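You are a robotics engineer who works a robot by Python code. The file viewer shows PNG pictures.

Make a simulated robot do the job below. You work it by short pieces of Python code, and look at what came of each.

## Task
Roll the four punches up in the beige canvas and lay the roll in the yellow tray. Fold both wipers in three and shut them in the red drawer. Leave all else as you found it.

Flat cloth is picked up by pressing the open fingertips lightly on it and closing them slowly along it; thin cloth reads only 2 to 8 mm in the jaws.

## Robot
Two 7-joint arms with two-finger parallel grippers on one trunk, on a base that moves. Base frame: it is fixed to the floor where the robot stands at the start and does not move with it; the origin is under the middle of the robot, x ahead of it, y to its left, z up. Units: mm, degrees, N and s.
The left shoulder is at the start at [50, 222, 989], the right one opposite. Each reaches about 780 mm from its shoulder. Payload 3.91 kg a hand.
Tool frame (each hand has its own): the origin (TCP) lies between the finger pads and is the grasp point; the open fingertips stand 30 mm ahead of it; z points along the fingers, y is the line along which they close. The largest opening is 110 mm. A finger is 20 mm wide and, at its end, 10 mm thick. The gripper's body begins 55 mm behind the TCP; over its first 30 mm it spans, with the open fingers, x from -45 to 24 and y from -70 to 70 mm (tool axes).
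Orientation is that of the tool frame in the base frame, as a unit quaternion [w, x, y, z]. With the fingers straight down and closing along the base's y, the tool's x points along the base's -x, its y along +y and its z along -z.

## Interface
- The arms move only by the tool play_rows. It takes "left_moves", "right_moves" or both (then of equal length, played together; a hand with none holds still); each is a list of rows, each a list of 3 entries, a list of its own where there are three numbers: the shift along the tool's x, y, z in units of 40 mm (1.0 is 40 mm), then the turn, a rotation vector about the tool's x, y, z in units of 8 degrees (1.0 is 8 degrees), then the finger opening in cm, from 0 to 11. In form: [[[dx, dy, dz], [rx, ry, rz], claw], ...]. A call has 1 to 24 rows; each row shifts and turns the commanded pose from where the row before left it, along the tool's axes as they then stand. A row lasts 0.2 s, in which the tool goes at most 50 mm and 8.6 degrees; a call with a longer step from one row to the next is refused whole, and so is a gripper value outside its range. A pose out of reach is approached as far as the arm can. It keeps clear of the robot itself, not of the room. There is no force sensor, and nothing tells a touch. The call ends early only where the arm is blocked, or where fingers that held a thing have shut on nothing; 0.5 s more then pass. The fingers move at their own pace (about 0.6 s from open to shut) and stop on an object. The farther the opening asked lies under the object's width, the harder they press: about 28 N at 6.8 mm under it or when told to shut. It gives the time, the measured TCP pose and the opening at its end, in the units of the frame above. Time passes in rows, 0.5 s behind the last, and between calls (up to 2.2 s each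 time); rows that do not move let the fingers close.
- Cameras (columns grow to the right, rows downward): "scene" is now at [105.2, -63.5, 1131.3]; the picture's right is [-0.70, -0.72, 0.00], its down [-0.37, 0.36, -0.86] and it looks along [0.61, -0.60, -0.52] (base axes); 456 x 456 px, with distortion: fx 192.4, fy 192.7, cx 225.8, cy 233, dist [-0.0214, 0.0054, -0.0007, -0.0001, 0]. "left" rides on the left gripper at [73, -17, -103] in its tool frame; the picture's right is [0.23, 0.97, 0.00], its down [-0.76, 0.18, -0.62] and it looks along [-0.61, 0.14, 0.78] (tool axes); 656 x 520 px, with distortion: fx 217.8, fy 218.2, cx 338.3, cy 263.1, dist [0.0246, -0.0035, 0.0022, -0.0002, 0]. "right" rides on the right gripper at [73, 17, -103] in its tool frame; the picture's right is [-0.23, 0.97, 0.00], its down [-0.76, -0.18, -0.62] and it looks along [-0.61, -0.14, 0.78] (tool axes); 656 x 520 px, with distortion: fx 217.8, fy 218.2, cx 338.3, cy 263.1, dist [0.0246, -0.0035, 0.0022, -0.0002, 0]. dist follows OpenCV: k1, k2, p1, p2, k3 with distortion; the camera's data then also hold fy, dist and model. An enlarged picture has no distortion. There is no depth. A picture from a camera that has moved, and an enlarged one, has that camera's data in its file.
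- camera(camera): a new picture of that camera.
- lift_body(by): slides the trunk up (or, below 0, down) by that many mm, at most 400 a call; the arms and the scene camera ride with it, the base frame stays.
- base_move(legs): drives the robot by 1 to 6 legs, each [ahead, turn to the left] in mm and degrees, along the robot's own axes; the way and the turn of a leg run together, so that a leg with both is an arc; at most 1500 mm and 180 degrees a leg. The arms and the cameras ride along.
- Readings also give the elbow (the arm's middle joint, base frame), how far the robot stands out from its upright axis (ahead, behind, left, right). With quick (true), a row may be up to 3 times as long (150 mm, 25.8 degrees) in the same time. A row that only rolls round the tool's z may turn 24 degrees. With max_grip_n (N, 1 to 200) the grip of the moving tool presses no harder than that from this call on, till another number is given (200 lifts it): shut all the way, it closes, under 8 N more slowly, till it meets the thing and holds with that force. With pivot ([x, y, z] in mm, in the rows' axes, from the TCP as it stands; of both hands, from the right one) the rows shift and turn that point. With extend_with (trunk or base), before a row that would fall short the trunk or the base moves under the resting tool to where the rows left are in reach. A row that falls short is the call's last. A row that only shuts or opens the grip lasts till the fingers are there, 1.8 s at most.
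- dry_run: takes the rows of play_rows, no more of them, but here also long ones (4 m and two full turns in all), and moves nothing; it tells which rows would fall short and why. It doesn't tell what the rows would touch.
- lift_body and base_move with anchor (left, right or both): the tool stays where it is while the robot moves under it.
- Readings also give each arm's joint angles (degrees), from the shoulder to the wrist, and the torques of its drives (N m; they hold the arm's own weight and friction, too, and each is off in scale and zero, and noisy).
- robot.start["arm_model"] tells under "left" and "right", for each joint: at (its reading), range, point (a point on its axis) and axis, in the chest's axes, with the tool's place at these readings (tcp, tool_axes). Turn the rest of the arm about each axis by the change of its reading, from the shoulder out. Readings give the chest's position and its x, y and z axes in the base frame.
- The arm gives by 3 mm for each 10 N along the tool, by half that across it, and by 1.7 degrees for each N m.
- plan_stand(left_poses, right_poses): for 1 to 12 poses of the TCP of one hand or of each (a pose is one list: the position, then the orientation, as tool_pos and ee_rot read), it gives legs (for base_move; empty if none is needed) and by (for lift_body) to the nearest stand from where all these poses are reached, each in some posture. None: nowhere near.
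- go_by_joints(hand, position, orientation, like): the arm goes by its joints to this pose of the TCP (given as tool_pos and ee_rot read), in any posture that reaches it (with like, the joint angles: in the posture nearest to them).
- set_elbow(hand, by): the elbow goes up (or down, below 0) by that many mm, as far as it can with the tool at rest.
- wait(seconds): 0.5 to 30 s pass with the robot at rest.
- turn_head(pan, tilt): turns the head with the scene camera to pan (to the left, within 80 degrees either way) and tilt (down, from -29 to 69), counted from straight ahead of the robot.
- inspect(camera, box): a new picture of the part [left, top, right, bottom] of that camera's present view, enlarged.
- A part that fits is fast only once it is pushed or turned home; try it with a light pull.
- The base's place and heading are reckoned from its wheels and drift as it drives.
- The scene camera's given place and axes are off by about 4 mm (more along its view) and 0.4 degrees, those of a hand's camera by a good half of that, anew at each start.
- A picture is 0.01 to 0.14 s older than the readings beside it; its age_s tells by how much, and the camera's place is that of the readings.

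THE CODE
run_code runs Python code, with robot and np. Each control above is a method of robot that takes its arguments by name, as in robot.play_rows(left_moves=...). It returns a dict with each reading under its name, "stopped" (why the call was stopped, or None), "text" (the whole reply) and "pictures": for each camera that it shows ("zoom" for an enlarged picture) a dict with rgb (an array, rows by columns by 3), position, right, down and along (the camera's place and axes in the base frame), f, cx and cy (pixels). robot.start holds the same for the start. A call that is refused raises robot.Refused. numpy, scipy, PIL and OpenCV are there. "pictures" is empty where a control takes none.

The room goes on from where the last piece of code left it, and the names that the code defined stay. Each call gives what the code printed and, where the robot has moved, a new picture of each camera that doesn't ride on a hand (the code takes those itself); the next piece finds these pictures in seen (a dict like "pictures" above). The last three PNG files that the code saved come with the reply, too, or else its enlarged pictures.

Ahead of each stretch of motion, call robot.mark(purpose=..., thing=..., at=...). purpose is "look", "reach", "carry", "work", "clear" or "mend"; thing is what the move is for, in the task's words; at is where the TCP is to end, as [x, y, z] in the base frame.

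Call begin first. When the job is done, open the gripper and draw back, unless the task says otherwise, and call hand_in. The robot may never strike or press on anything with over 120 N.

Request:
begin()

```text
The code runs in /workdir/runs/start0.
time_s: 0.0
left_tool_pos: [450.0, -89.2, 987.9]
left_ee_rot: [0.0, 0.0, 1.0, -0.001]
left_width: 110.0
left_joint angles: [118.9, -9.1, -96.7, 53.5, -60.4, 98.1, -117.0]
left_joint torques: [11.27, 3.35, 3.78, -2.01, 0.07, 0.06, 0.02]
left_elbow: [306.0, 156.0, 1127.0]
right_tool_pos: [292.5, -379.9, 932.1]
right_ee_rot: [0.001, 0.002, 1.0, 0.0]
right_width: 110.0
right_joint angles: [19.9, 114.4, -5.5, 122.1, 117.8, -90.6, 27.0]
right_joint torques: [4.0, 8.23, 4.44, -2.47, 0.01, 0.01, -0.04]
right_elbow: [27.0, -494.0, 1110.0]
trunk travel left (down, up): [-231.0, 252.0]
robot x, y, heading: [0.6, 2.9, -0.0]
stands out: [500.0, 290.0, 290.0, 570.0]
chest position: [0.0, 0.0, 988.7]
chest axes: [[1.0, 0.0, 0.0], [0.0, 1.0, 0.0], [0.0, 0.0, 1.0]]
head pan, tilt: [-44.3, 31.2]
at 0 s; pictures: scene
```

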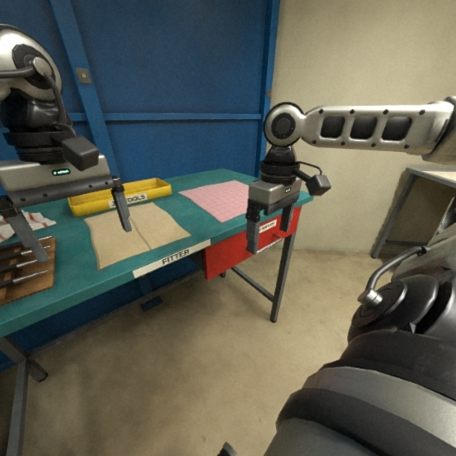

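```python
import json
from PIL import Image
print(robot.start.keys())
print(robot.start['text'])
print(robot.start['arm_model'])
p=robot.start['pictures']['scene']
print({k:v for k,v in p.items() if k!='rgb'})
def save(im,name,s=1):
    I=Image.fromarray(im)
    if s!=1: I=I.resize((int(I.width*s),int(I.height*s)),Image.LANCZOS)
    I.save(name)
for c in ['left','right']:
    r=robot.camera(camera=c); save(r['pictures'][c]['rgb'],c+'.png',1.5)
    print({k:v for k,v in r['pictures'][c].items() if k!='rgb'})
r=robot.inspect(camera='scene',box=[0,110,330,330]); save(r['pictures']['zoom']['rgb'],'z.png')
print({k:v for k,v in r['pictures']['zoom'].items() if k!='rgb'}, r['pictures']['zoom']['rgb'].shape)
```

```text
dict_keys(['stopped', 'text', 'time_s', 'left_tool_pos', 'left_ee_rot', 'left_width', 'left_joint angles', 'left_joint torques', 'left_elbow', 'right_tool_pos', 'right_ee_rot', 'right_width', 'right_joint angles', 'right_joint torques', 'right_elbow', 'trunk travel left (down, up)', 'robot x, y, heading', 'stands out', 'chest position', 'chest axes', 'head pan, tilt', 'pictures', 'arm_model'])
time_s: 0.0
left_tool_pos: [450.0, -89.2, 987.9]
left_ee_rot: [0.0, 0.0, 1.0, -0.001]
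left_width: 110.0
left_joint angles: [118.9, -9.1, -96.7, 53.5, -60.4, 98.1, -117.0]
left_joint torques: [11.27, 3.35, 3.78, -2.01, 0.07, 0.06, 0.02]
left_elbow: [306.0, 156.0, 1127.0]
right_tool_pos: [292.5, -379.9, 932.1]
right_ee_rot: [0.001, 0.002, 1.0, 0.0]
right_width: 110.0
right_joint angles: [19.9, 114.4, -5.5, 122.1, 117.8, -90.6, 27.0]
right_joint torques: [4.0, 8.23, 4.44, -2.47, 0.01, 0.01, -0.04]
right_elbow: [27.0, -494.0, 1110.0]
trunk travel left (down, up): [-231.0, 252.0]
robot x, y, heading: [0.6, 2.9, -0.0]
stands out: [500.0, 290.0, 290.0, 570.0]
chest position: [0.0, 0.0, 988.7]
chest axes: [[1.0, 0.0, 0.0], [0.0, 1.0, 0.0], [0.0, 0.0, 1.0]]
head pan, tilt: [-44.3, 31.2]
{'left': {'at': [118.91, -9.05, -96.66, 53.49, -60.38, 98.1, -117.02], 'range': [[-66.0, 170.0], [-23.0, 147.0], [-147.0, 147.0], [2.0, 144.0], [-164.0, 164.0], [-115.0, 115.0], [-172.0, 172.0]], 'point': [[50.0, 157.8, 0.0], [50.0, 222.2, 0.0], [127.2, 208.2, 42.6], [305.7, 155.8, 138.5], [361.9, 83.7, 161.4], [450.0, -89.1, 189.1], [450.0, -89.1, 134.1]], 'axis': [[0.0, -1.0, 0.0], [-0.4834, 0.0, 0.8754], [-0.8645, 0.1573, -0.4774], [0.4962, 0.1146, -0.8606], [-0.4495, 0.882, -0.1417], [0.891, 0.4541, -0.0002], [-0.0003, 0.0009, 1.0]], 'slides': [False, False, False, False, False, False, False], 'tcp': [450.0, -89.2, -0.9], 'tool_axes': [[-1.0, 0.0003, -0.0003], [0.0003, 1.0, -0.0009], [0.0003, -0.0009, -1.0]]}, 'right': {'at': [19.91, 114.42, -5.48, 122.12, 117.78, -90.58, 26.95], 'range': [[-66.0, 170.0], [-23.0, 147.0], [-147.0, 147.0], [2.0, 144.0], [-164.0, 164.0], [-115.0, 115.0], [-172.0, 172.0]], 'point': [[50.0, -157.8, 0.0], [50.0, -222.2, 0.0], [37.4, -303.5, 34.7], [27.4, -494.0, 120.8], [117.6, -468.3, 131.2], [292.4, -380.1, 133.4], [292.4, -380.0, 78.4]], 'axis': [[0.0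, -1.0, 0.0], [-0.9402, 0.0, -0.3406], [-0.1408, -0.9105, 0.3887], [-0.2189, 0.4115, 0.8847], [0.8926, 0.4507, 0.0112], [0.4507, -0.8927, -0.0001], [0.0009, 0.0006, -1.0]], 'slides': [False, False, False, False, False, False, False], 'tcp': [292.5, -379.9, -56.6], 'tool_axes': [[-1.0, 0.0029, -0.0009], [0.0029, 1.0, 0.0006], [0.0009, 0.0006, -1.0]]}}
{'position': array([ 105.2,  -63.5, 1131.3]), 'right': array([-0.6979, -0.7162,  0.    ]), 'down': array([-0.371 ,  0.3615, -0.8554]), 'along': array([ 0.6127, -0.597 , -0.518 ]), 'f': 192.4, 'cx': 225.8, 'cy': 233.0, 'fy': 192.7, 'dist': array([-0.0214,  0.0054, -0.0007, -0.0001,  0.    ]), 'model': 'radial', 'age_s': 0.052}
{'position': array([ 377.9, -106.4, 1090.8]), 'right': array([-0.2266,  0.974 , -0.0019]), 'down': array([0.7618, 0.1785, 0.6227]), 'along': array([ 0.6069,  0.1396, -0.7824]), 'f': 217.8, 'cx': 338.3, 'cy': 263.1, 'fy': 218.2, 'dist': array([ 0.0246, -0.0035,  0.0022, -0.0002,  0.    ]), 'model': 'radial', 'age_s': 0.032}
{'position': array([ 218.6, -362.1, 1034.8]), 'right': array([ 2.302e-01,  9.732e-01, -5.000e-04]), 'down': array([ 0.7608, -0.1797,  0.6237]), 'along': array([ 0.6068, -0.144 , -0.7817]), 'f': 217.8, 'cx': 338.3, 'cy': 263.1, 'fy': 218.2, 'dist': array([ 0.0246, -0.0035,  0.0022, -0.0002,  0.    ]), 'model': 'radial', 'age_s': 0.041}
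{'position': array([ 105.2,  -63.5, 1131.3]), 'right': array([-0.6979, -0.7162,  0.    ]), 'down': array([-0.371 ,  0.3615, -0.8554]), 'along': array([ 0.6127, -0.597 , -0.518 ]), 'f': 261.0, 'cx': 312.8, 'cy': 245.5, 'age_s': 0.052} (456, 456, 3)
at 0 s; pictures: left.png, right.png, z.png
```

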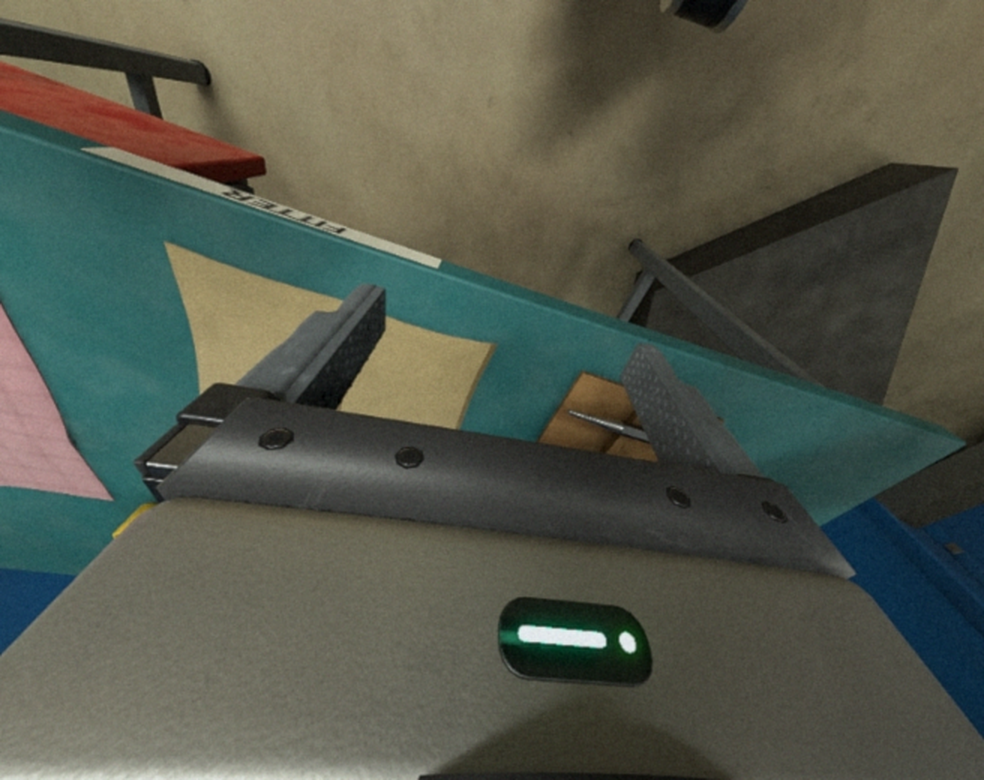

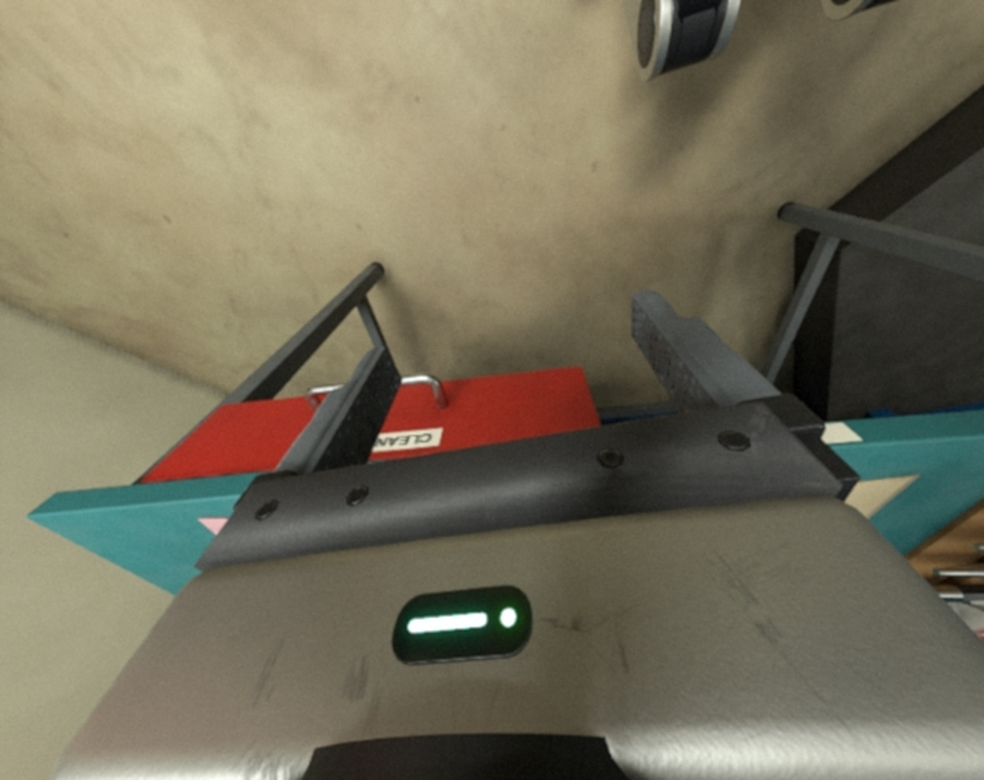

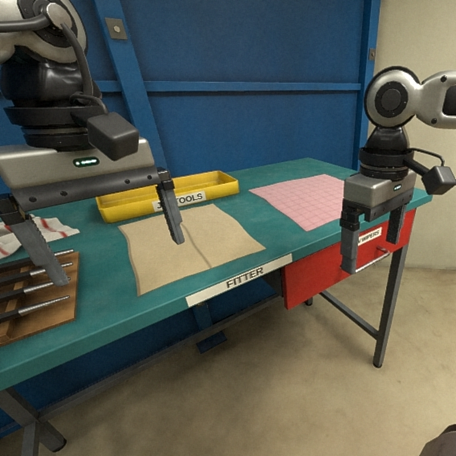

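```python
def zoom(cam,box,name,s=2):
    r=robot.inspect(camera=cam,box=box); z=r['pictures']['zoom']; save(z['rgb'],name,s); return z
z1=zoom('scene',[60,160,210,310],'a.png')
z2=zoom('scene',[0,190,120,310],'b.png')
z3=zoom('scene',[170,150,320,300],'c.png')
```

```text
at 0 s; pictures: a.png, b.png, c.png
```

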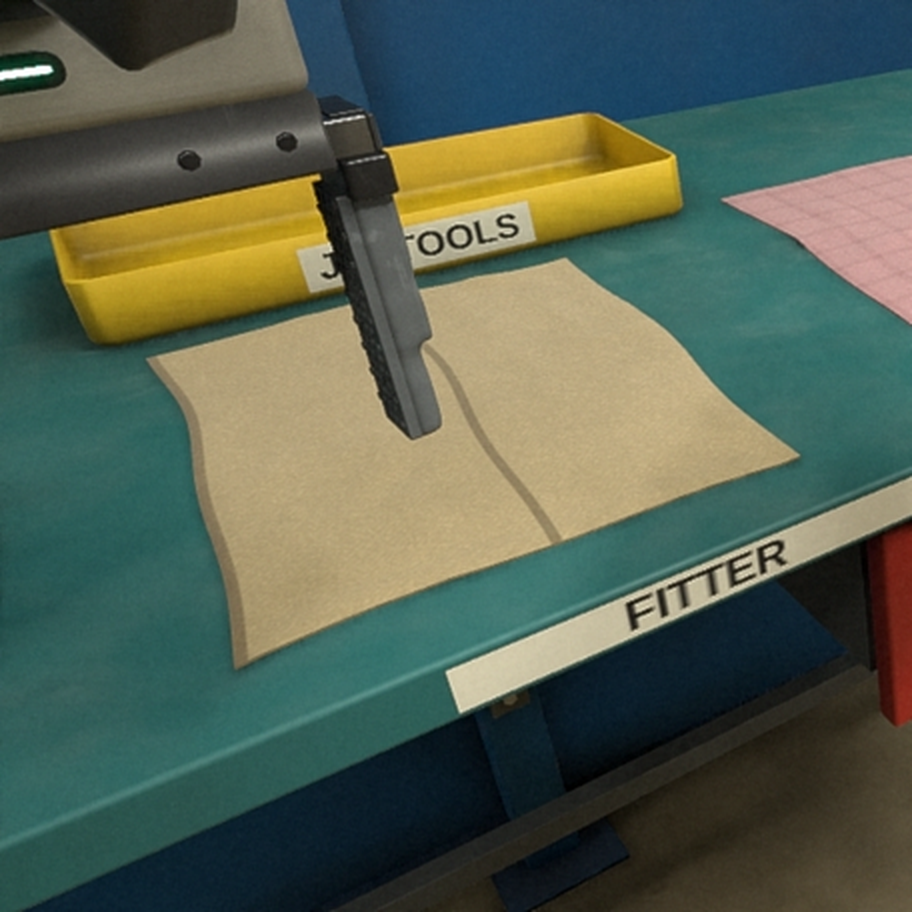

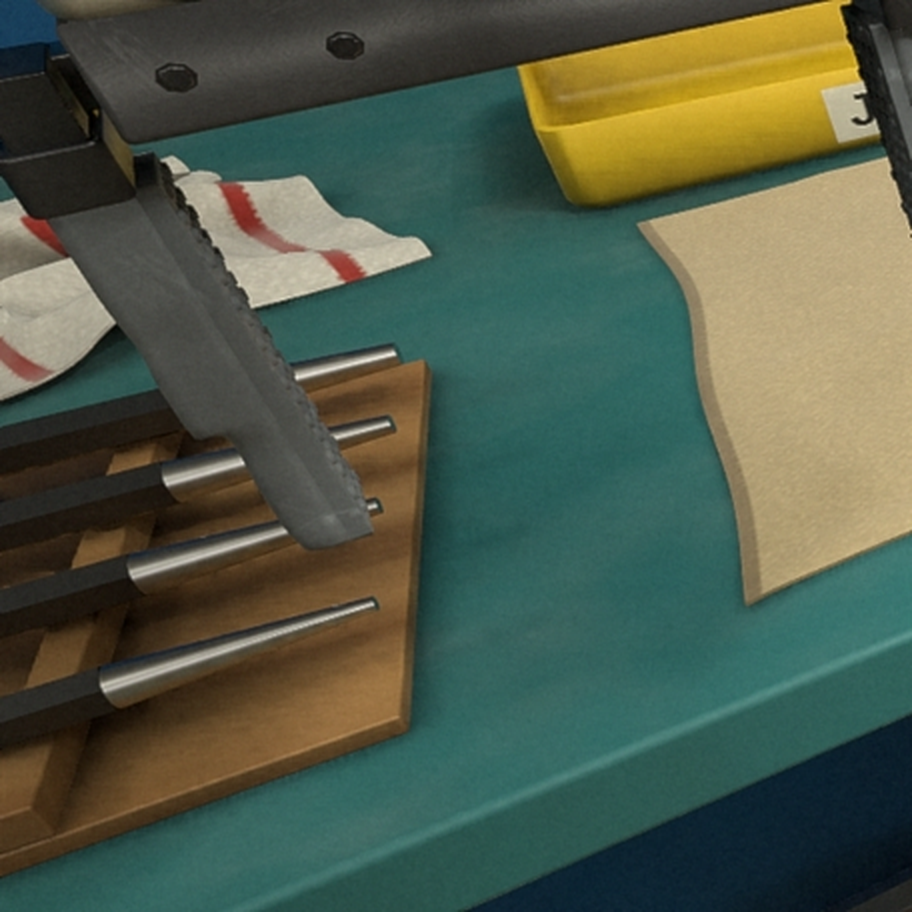

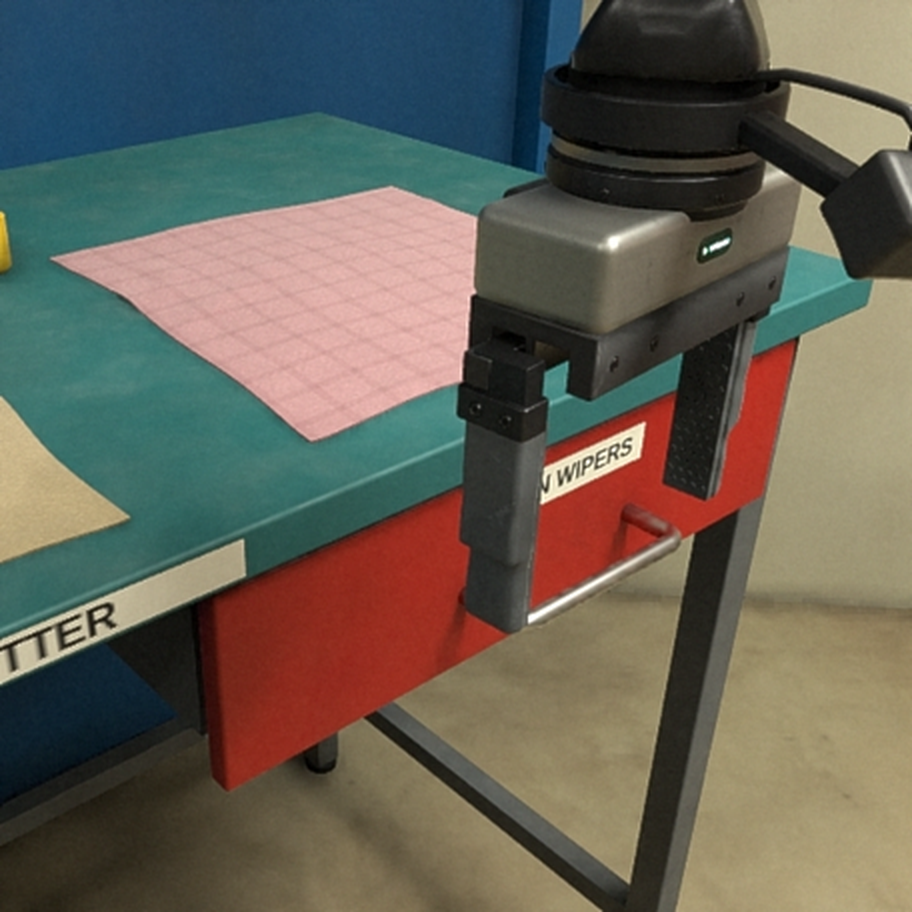

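```python
S0=robot.camera(camera='scene')['pictures']['scene']
L0=robot.camera(camera='left')['pictures']['left']
R0=robot.camera(camera='right')['pictures']['right']
robot.mark(purpose='look',thing='bench with punches and wipers',at=[450,-89,988])
r=robot.turn_head(pan=0,tilt=35)
print(r['text'])
S1=robot.camera(camera='scene')['pictures']['scene']
save(S1['rgb'],'a.png',2)
print({k:v for k,v in S1.items() if k!='rgb'})
```

```text
time_s: 1.5
left_tool_pos: [450.0, -89.2, 987.8]
left_ee_rot: [0.0, 0.0, 1.0, -0.001]
left_width: 110.0
left_joint angles: [118.9, -9.0, -96.7, 53.5, -60.4, 98.1, -117.0]
left_joint torques: [11.57, 3.28, 3.79, -2.04, 0.08, 0.06, -0.02]
left_elbow: [306.0, 156.0, 1127.0]
right_tool_pos: [292.5, -379.9, 932.1]
right_ee_rot: [0.001, 0.002, 1.0, 0.0]
right_width: 110.0
right_joint angles: [19.9, 114.4, -5.5, 122.1, 117.8, -90.6, 27.0]
right_joint torques: [4.01, 8.41, 4.45, -2.44, 0.04, 0.0, -0.02]
right_elbow: [27.0, -494.0, 1110.0]
trunk travel left (down, up): [-231.0, 252.0]
robot x, y, heading: [0.6, 2.9, -0.0]
stands out: [500.0, 290.0, 290.0, 570.0]
chest position: [0.0, 0.0, 988.7]
chest axes: [[1.0, 0.0, 0.0], [0.0, 1.0, 0.0], [0.0, 0.0, 1.0]]
head pan, tilt: [-0.1, 35.1]
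{'position': array([ 1.2910e+02, -1.0000e-01,  1.1252e+03]), 'right': array([-0.0016, -1.    ,  0.    ]), 'down': array([-0.5747,  0.0009, -0.8184]), 'along': array([ 0.8184, -0.0013, -0.5747]), 'f': 192.4, 'cx': 225.8, 'cy': 233.0, 'fy': 192.7, 'dist': array([-0.0214,  0.0054, -0.0007, -0.0001,  0.    ]), 'model': 'radial', 'age_s': 0.036}
at 2 s; pictures: scene, a.png
```

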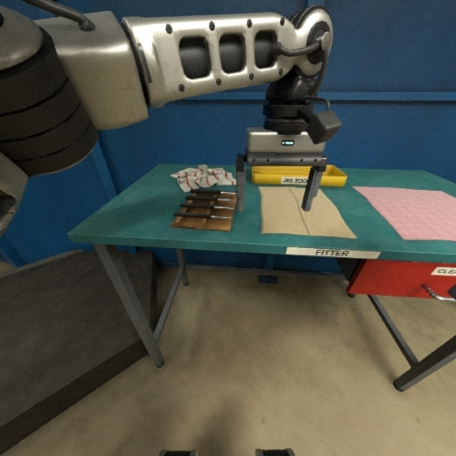

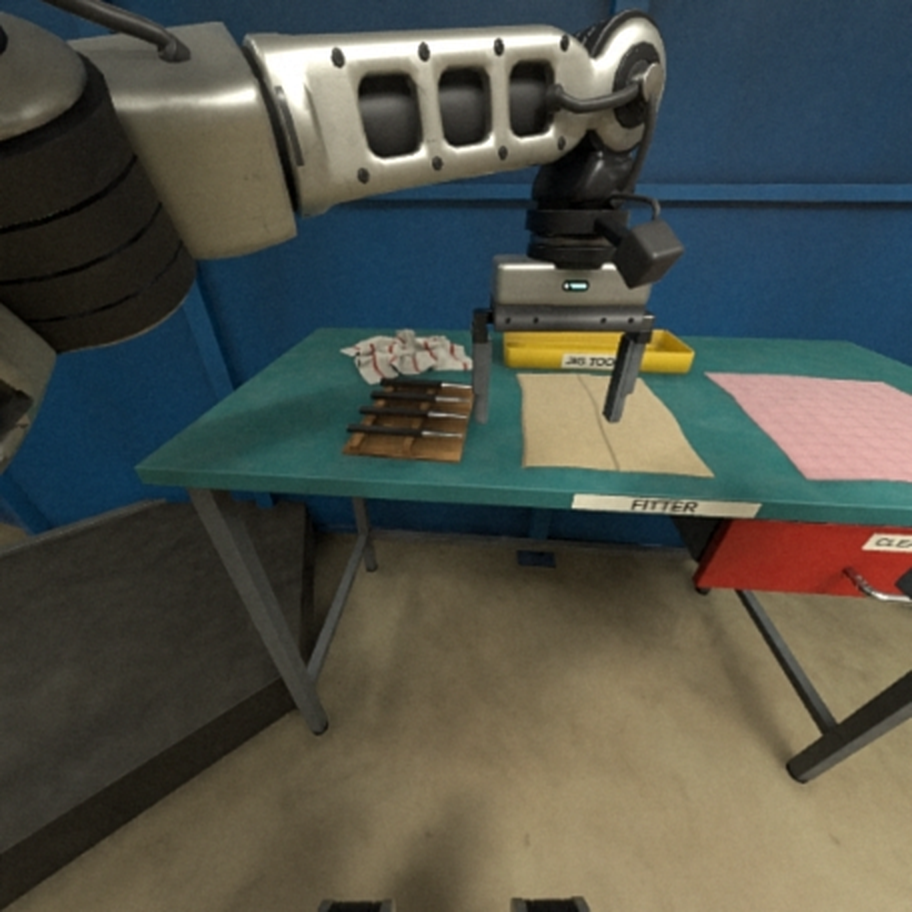

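```python
z4=zoom('scene',[160,155,250,245],'a.png')
z5=zoom('scene',[245,145,365,265],'b.png')
z6=zoom('scene',[336,160,456,280],'c.png')
```

```text
at 2 s; pictures: a.png, b.png, c.png
```

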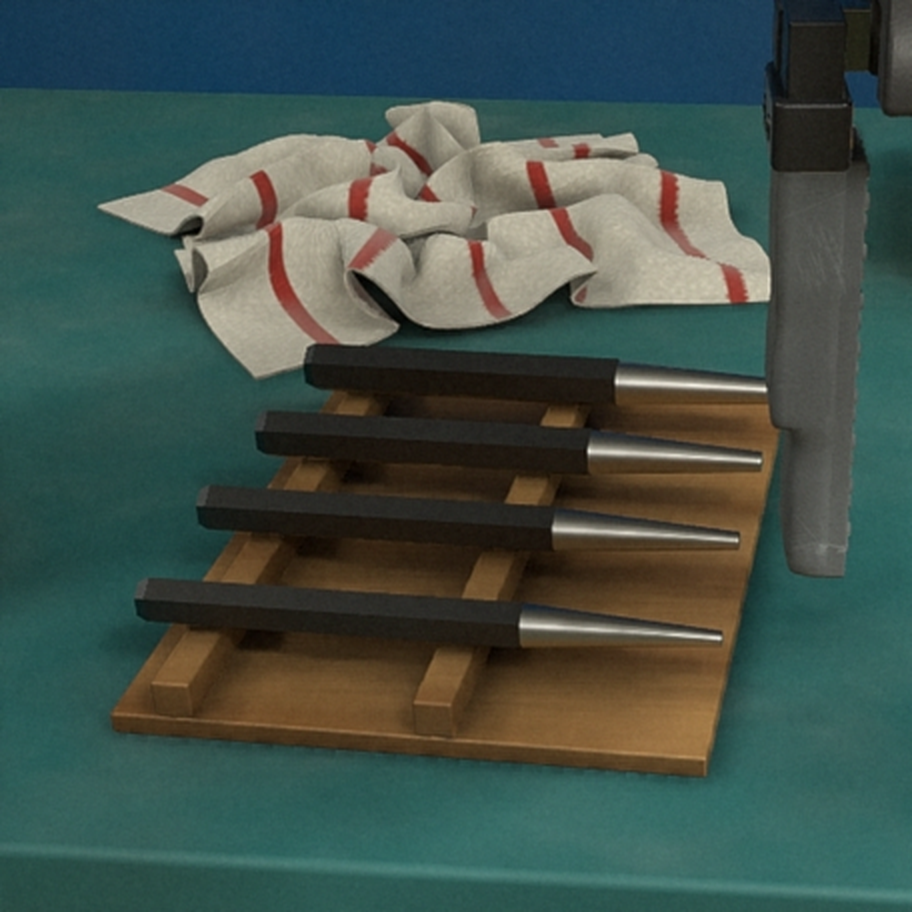

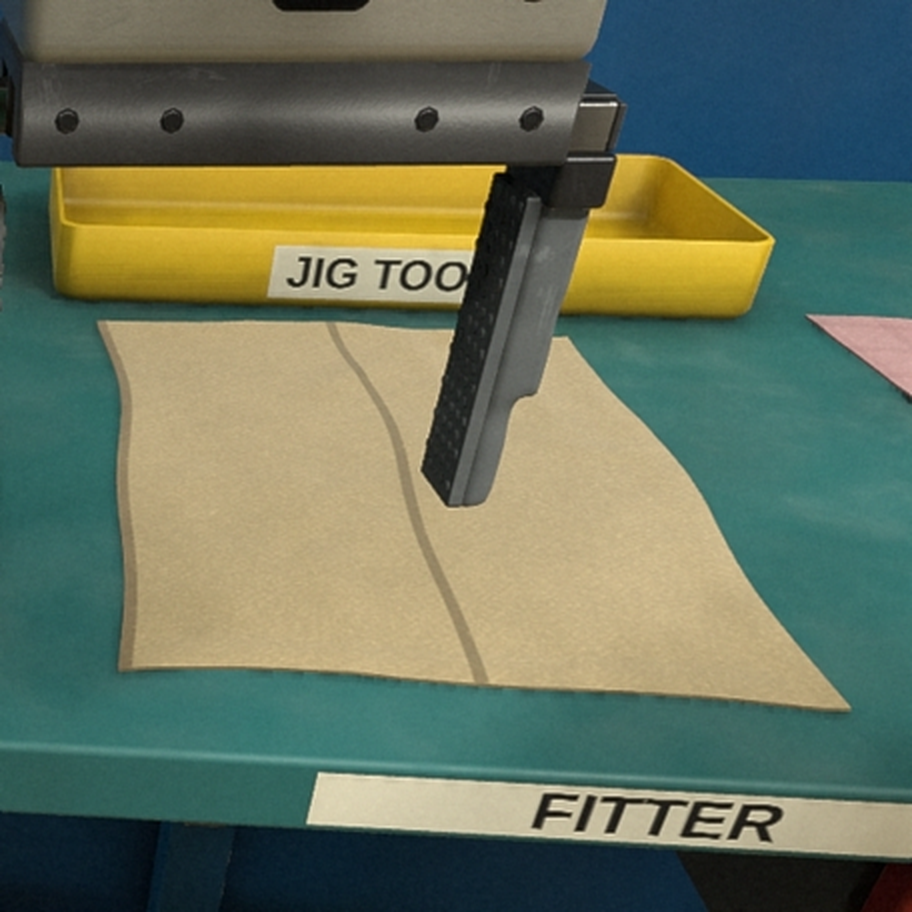

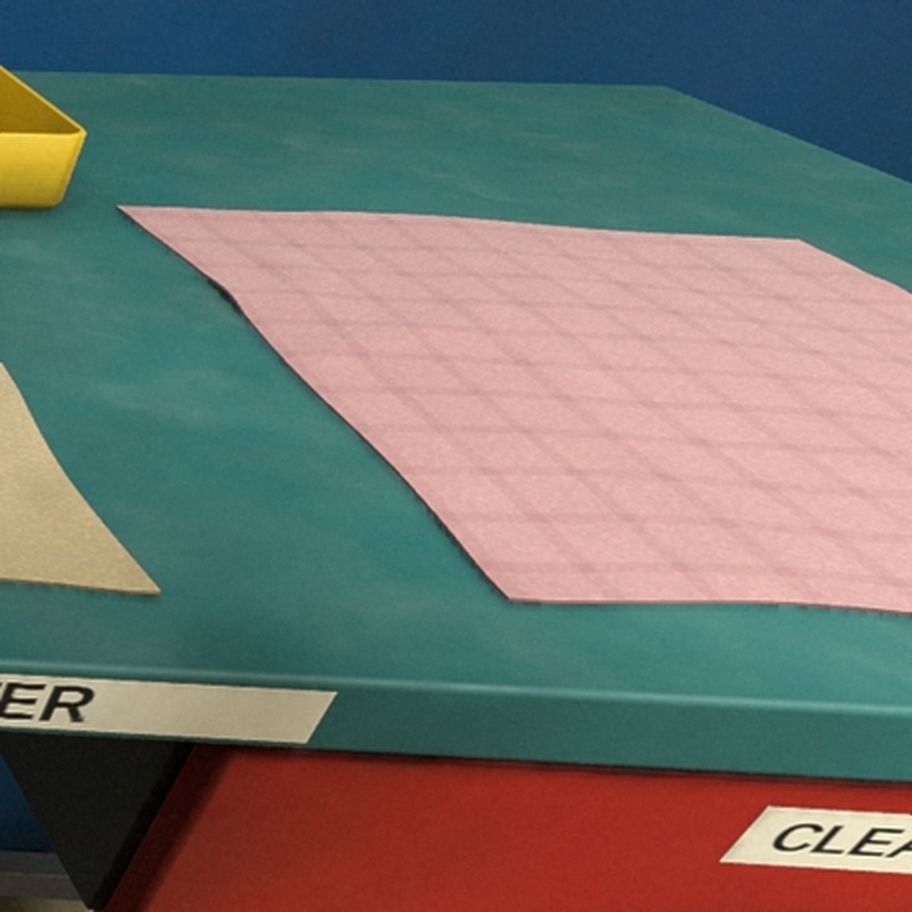

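```python
import cv2
from scipy.spatial.transform import Rotation as Rot
def ray(p,u,v):
    fy=p.get('fy',p['f'])
    if 'dist' in p and p['dist'] is not None:
        K=np.array([[p['f'],0,p['cx']],[0,fy,p['cy']],[0,0,1]])
        xy=cv2.undistortPointsIter(np.array([[[u,v]]],float),K,np.array(p['dist'],float),None,None,(3,50,1e-9))[0,0]
    else: xy=((u-p['cx'])/p['f'],(v-p['cy'])/fy)
    d=np.array(p['right'])*xy[0]+np.array(p['down'])*xy[1]+np.array(p['along'])
    return np.array(p['position'],float),d/np.linalg.norm(d)
def onz(p,u,v,z):
    o,d=ray(p,u,v); return o+d*(z-o[2])/d[2]
def tri(*obs):
    A=np.zeros((3,3));b=np.zeros(3);rs=[]
    for p,u,v in obs:
        o,d=ray(p,u,v);M=np.eye(3)-np.outer(d,d);A+=M;b+=M@o;rs.append((o,M))
    X=np.linalg.solve(A,b)
    return X.round(1),[round(float(np.linalg.norm(M@(X-o))),1) for o,M in rs]
def proj(p,X):
    X=np.asarray(X,float)-np.array(p['position'])
    x=X@np.array(p['right']);y=X@np.array(p['down']);z=X@np.array(p['along'])
    zz=np.where(z>1e-3,z,np.nan)
    x=x/zz;y=y/zz
    if 'dist' in p and p['dist'] is not None:
        k1,k2,p1,p2,k3=p['dist'];r2=x*x+y*y
        f=1+k1*r2+k2*r2**2+k3*r2**3
        f=np.where(r2<5,f,np.nan)
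        x,y=x*f+2*p1*x*y+p2*(r2+2*x*x),y*f+p1*(r2+2*y*y)+2*p2*x*y
    return np.stack([x*p['f']+p['cx'],y*p.get('fy',p['f'])+p['cy']],-1)
def h(u,v,s=2): return ((u+.5)/s-.5,(v+.5)/s-.5)
def top(p,z,xr,yr,s=2,name=None,grid=50,pts=()):
    xs=np.arange(xr[1],xr[0],-1/s);ys=np.arange(yr[1],yr[0],-1/s)
    X,Y=np.meshgrid(xs,ys,indexing='ij')
    uv=np.nan_to_num(proj(p,np.stack([X,Y,np.full_like(X,z)],-1)),nan=-10).astype(np.float32)
    im=cv2.remap(p['rgb'],uv[...,0],uv[...,1],cv2.INTER_CUBIC)
    im=np.ascontiguousarray(im)
    if grid:
        ov=im.copy()
        for x in range(int(np.ceil(xr[0]/grid))*grid,int(xr[1])+1,grid):
            r=int(round((xr[1]-x)*s));cv2.line(ov,(0,r),(im.shape[1],r),(255,255,255),1)
        for y in range(int(np.ceil(yr[0]/grid))*grid,int(yr[1])+1,grid):
            c=int(round((yr[1]-y)*s));cv2.line(ov,(c,0),(c,im.shape[0]),(255,255,255),1)
        im=cv2.addWeighted(ov,.3,im,.7,0)
        for x in range(int(np.ceil(xr[0]/grid))*grid,int(xr[1])+1,grid):
            r=int(round((xr[1]-x)*s));cv2.putText(im,str(x),(2,r-2),0,.42,(255,255,0),1)
        for y in range(int(np.ceil(yr[0]/grid))*grid,int(yr[1])+1,grid):
            c=int(round((yr[1]-y)*s));cv2.putText(im,str(y),(c+2,12),0,.42,(255,255,0),1)
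    for q in pts: cv2.circle(im,(int(round((yr[1]-q[1])*s)),int(round((xr[1]-q[0])*s))),4,(255,0,255),1)
    if name: save(im,name)
    return im
# canvas near-left, near-right
print(tri((z5,*h(119,669)),(z1,*h(236,668)),(L0,*h(496,344,1.5))))
print(tri((z5,*h(851,709)),(z1,*h(801,457)),(L0,*h(164,241,1.5)),(R0,*h(920,475,1.5))))
print('pink far-left',tri((z6,*h(117,207)),(z1,*h(722,200)),(L0,*h(114,500,1.5))))
print('fitter label',tri((z5,*h(316,772)),(z1,*h(446,672)),(L0,*h(441,260,1.5))))
print('table corner L',tri((S1,*h(137,466)),(L0,*h(966,443,1.5))))
print('board corner',tri((z4,*h(707,760)),(z2,*h(405,718)),(L0,*h(583,373,1.5))))
print('punch tip',tri((z4,*h(722,637)),(z2,*h(378,604)),(L0,*h(569,412,1.5))))
```

```text
(array([510.1, -84.6, 856.5]), [1.3, 2.6, 1.3])
(array([ 398.9, -224.6,  938.6]), [12.1, 23.0, 44.1, 23.7])
pink far-left (array([ 797. , -461.9,  864.3]), [1.0, 3.4, 4.3])
fitter label (array([ 453.9, -134.4,  859.1]), [0.7, 1.5, 1.4])
table corner L (array([511.8, 386. , 858.3]), [0.9, 0.9])
board corner (array([517.6,  -8.7, 861. ]), [1.6, 1.6, 0.6])
punch tip (array([548.9, -12.6, 877. ]), [1.9, 1.9, 0.9])
at 2 s; pictures: none, as the robot has not moved
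```

```python
print(tri((z5,*h(119,669)),(z1,*h(236,668)),(L0,*h(496,344,1.5)),(R0,*h(920,475,1.5))))
print(tri((z5,*h(851,709)),(z1,*h(801,457)),(L0,*h(164,241,1.5))))
print('pink near left',tri((z6,*h(509,599)),(z3,*h(310,440))))
print('pink near right',tri((z3,*h(310,440)),(z6,*h(509,599))), onz(R0,*h(197,518,1.5),857))
print('table corner R',tri((z3,*h(869,283)),(R0,*h(27,516,1.5))))
print('drawer bl',tri((z3,*h(226,790)),(R0,*h(583,367,1.5)),(L0,*h(265,157,1.5))))
print('handle R base',tri((z3,*h(630,515)),(R0,*h(316,406,1.5))))
print('handle R corner',tri((z3,*h(676,538)),(R0,*h(312,392,1.5))))
top(S1,857,(400,1120),(-600,450),1,'a.png')
top(S0,857,(350,1120),(-1000,50),1,'b.png')
top(z4,857,(480,1100),(-60,300),1.5,'c.png')
```

```text
(array([510.3, -84.7, 857.7]), [1.1, 3.1, 1.4, 2.8])
(array([ 481.3, -304.1,  862.2]), [0.1, 3.2, 3.1])
pink near left (array([ 462.7, -392.6,  873.2]), [0.2, 0.2])
pink near right (array([ 462.7, -392.6,  873.2]), [0.2, 0.2]) [ 434.20452128 -720.15375978  857.        ]
table corner R (array([ 267.9, -505.4,  978.7]), [5.1, 5.1])
drawer bl (array([ 450.7, -323.4,  706. ]), [3.2, 2.2, 2.4])
handle R base (array([ 422.5, -642.8,  736.6]), [7.9, 7.9])
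handle R corner (array([ 387.2, -624.2,  748.3]), [0.2, 0.2])
at 2 s; pictures: a.png, b.png, c.png
```

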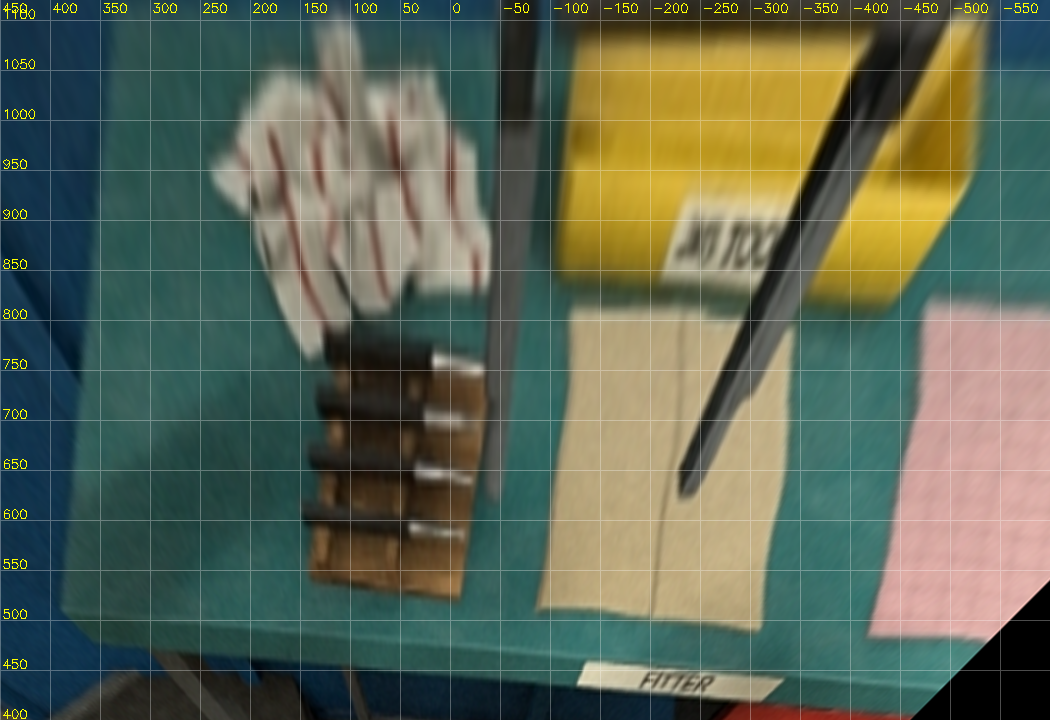

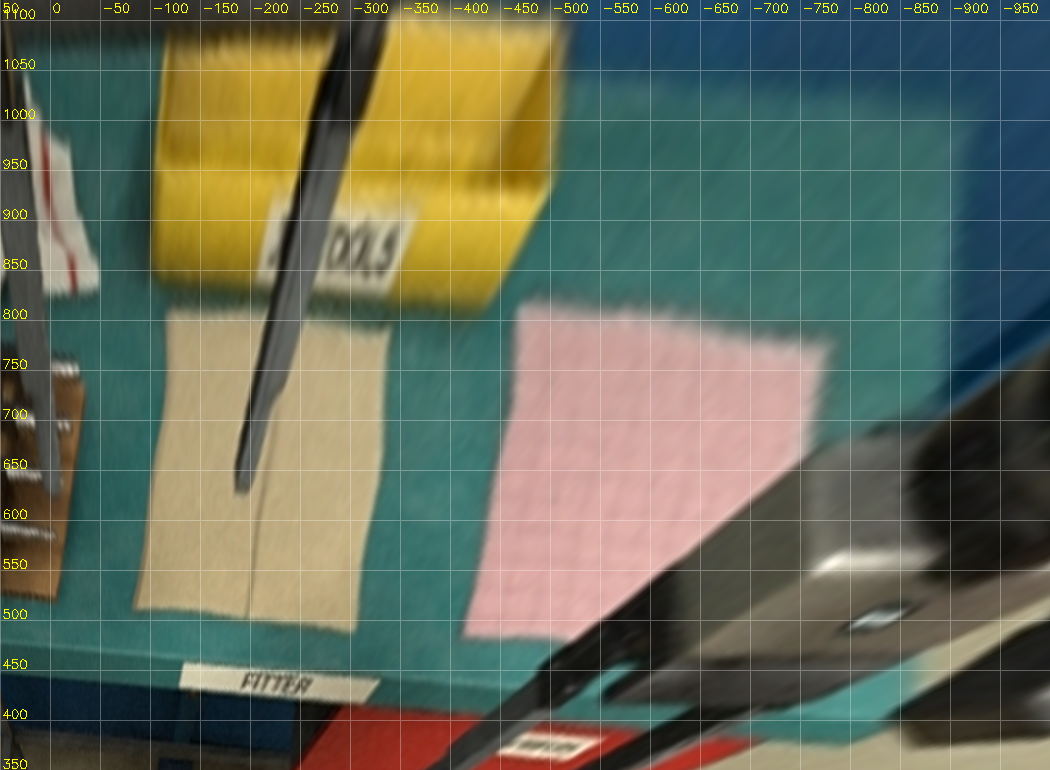

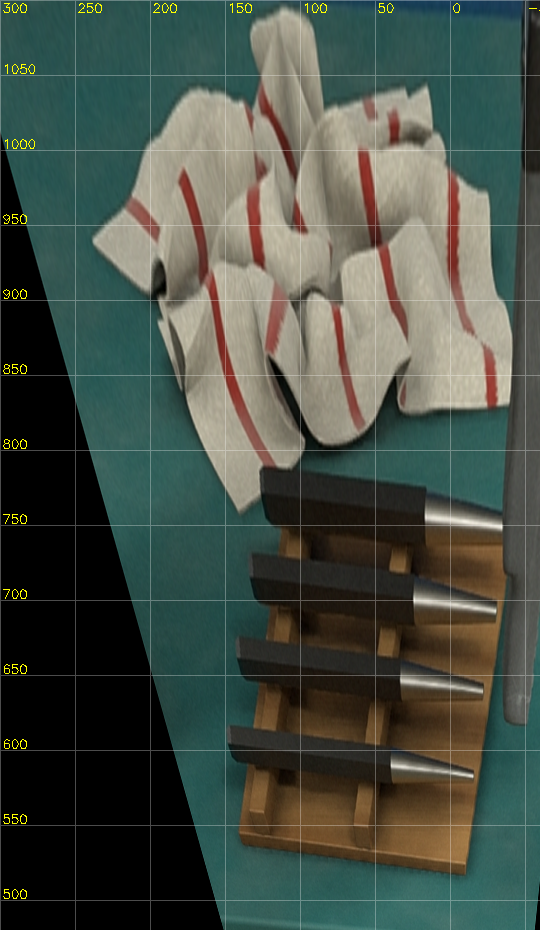

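```python
robot.mark(purpose='reach',thing='punches',at=[450,-89,1188])
r=robot.lift_body(by=200)
r=robot.turn_head(pan=0,tilt=55)
print(r['text'])
S2=robot.camera(camera='scene')['pictures']['scene']
save(S2['rgb'],'a.png',2)
print({k:v for k,v in S2.items() if k!='rgb'})
L2=robot.camera(camera='left')['pictures']['left'];R2=robot.camera(camera='right')['pictures']['right']
save(L2['rgb'],'b.png',1.5);save(R2['rgb'],'c.png',1.5)
```

```text
time_s: 5.8
left_tool_pos: [449.7, -89.5, 1187.8]
left_ee_rot: [0.0, 0.0, 1.0, 0.0]
left_width: 110.0
left_joint angles: [118.8, -9.0, -96.4, 53.6, -60.6, 98.2, -116.9]
left_joint torques: [11.56, 3.72, 3.96, -2.07, 0.1, 0.05, 0.04]
left_elbow: [306.0, 156.0, 1327.0]
right_tool_pos: [292.4, -380.1, 1132.0]
right_ee_rot: [0.001, 0.002, 1.0, 0.0]
right_width: 110.0
right_joint angles: [20.0, 114.5, -5.7, 122.2, 117.8, -90.5, 26.9]
right_joint torques: [4.18, 8.34, 4.45, -2.57, 0.07, 0.0, -0.03]
right_elbow: [27.0, -494.0, 1310.0]
trunk travel left (down, up): [-431.0, 52.0]
robot x, y, heading: [0.6, 2.9, -0.0]
stands out: [500.0, 290.0, 290.0, 570.0]
chest position: [-0.0, 0.0, 1188.9]
chest axes: [[1.0, 0.0, 0.0], [0.0, 1.0, 0.0], [0.0, 0.0, 1.0]]
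head pan, tilt: [-0.1, 55.0]
{'position': array([ 1.129e+02, -1.000e-01,  1.297e+03]), 'right': array([-0.0015, -1.    ,  0.    ]), 'down': array([-0.819 ,  0.0012, -0.5738]), 'along': array([ 0.5738, -0.0009, -0.819 ]), 'f': 192.4, 'cx': 225.8, 'cy': 233.0, 'fy': 192.7, 'dist': array([-0.0214,  0.0054, -0.0007, -0.0001,  0.    ]), 'model': 'radial', 'age_s': 0.041}
at 6 s; pictures: scene, a.png, b.png, c.png
```

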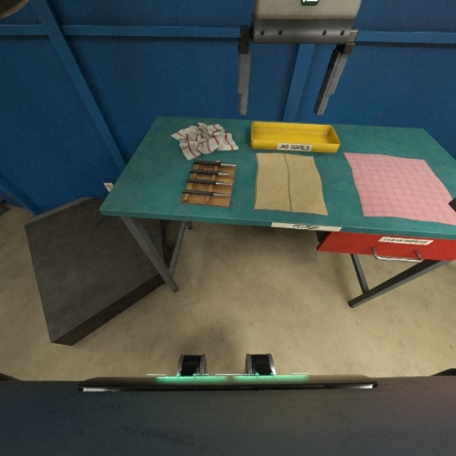

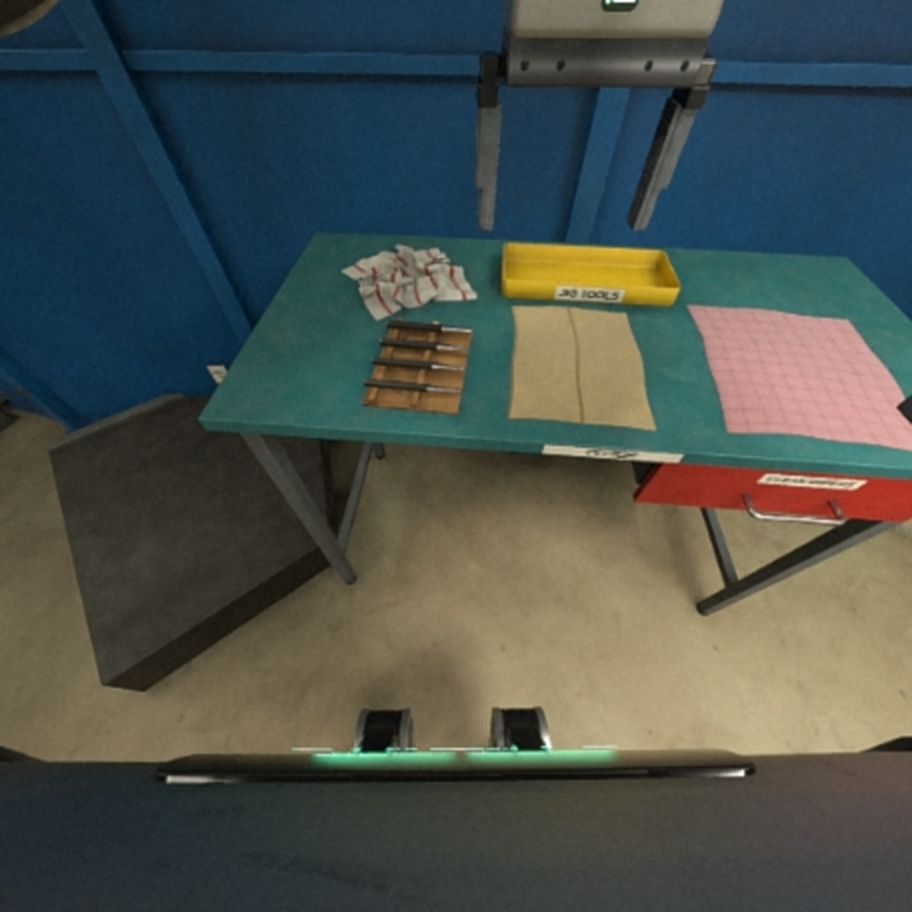

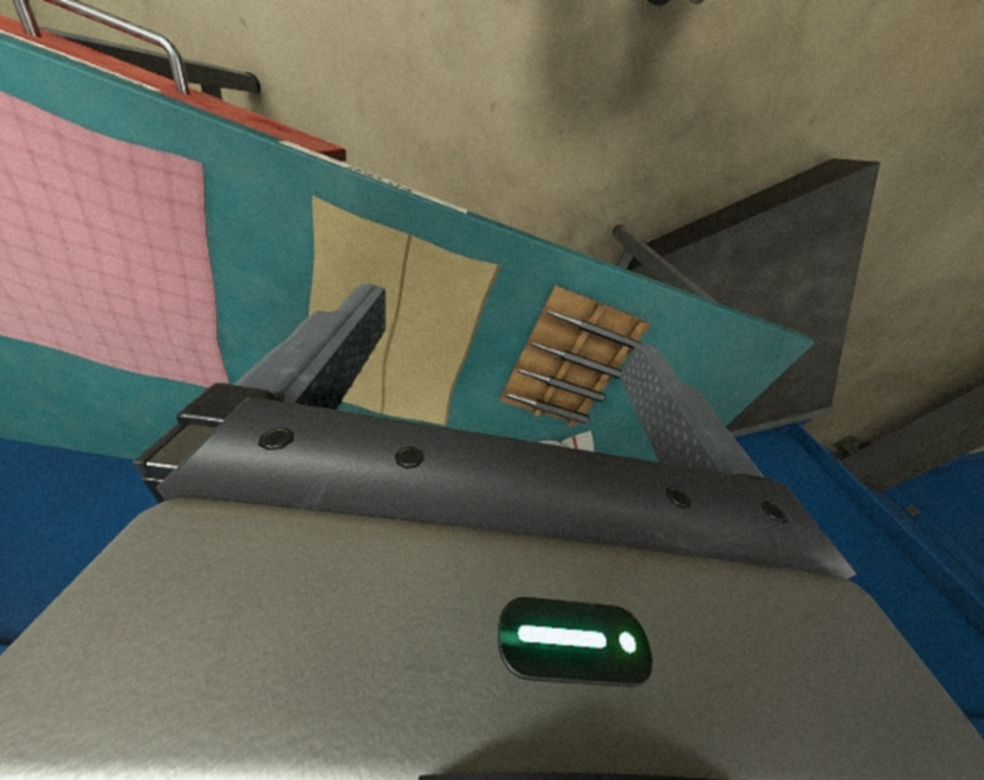

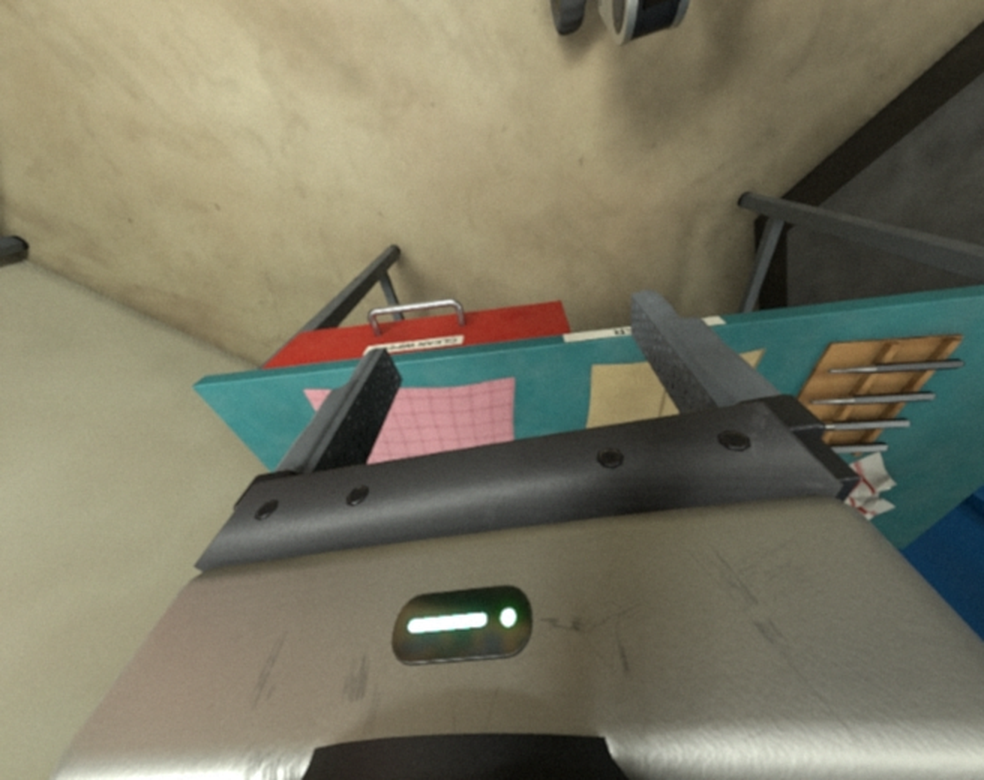

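```python
z7=zoom('scene',[306,200,456,350],'a.png')
z8=zoom('scene',[240,105,350,215],'b.png')
z9=zoom('right',[160,150,400,330],'c.png',1.5)
print(z9['rgb'].shape)
```

```text
(521, 656, 3)
at 6 s; pictures: a.png, b.png, c.png
```

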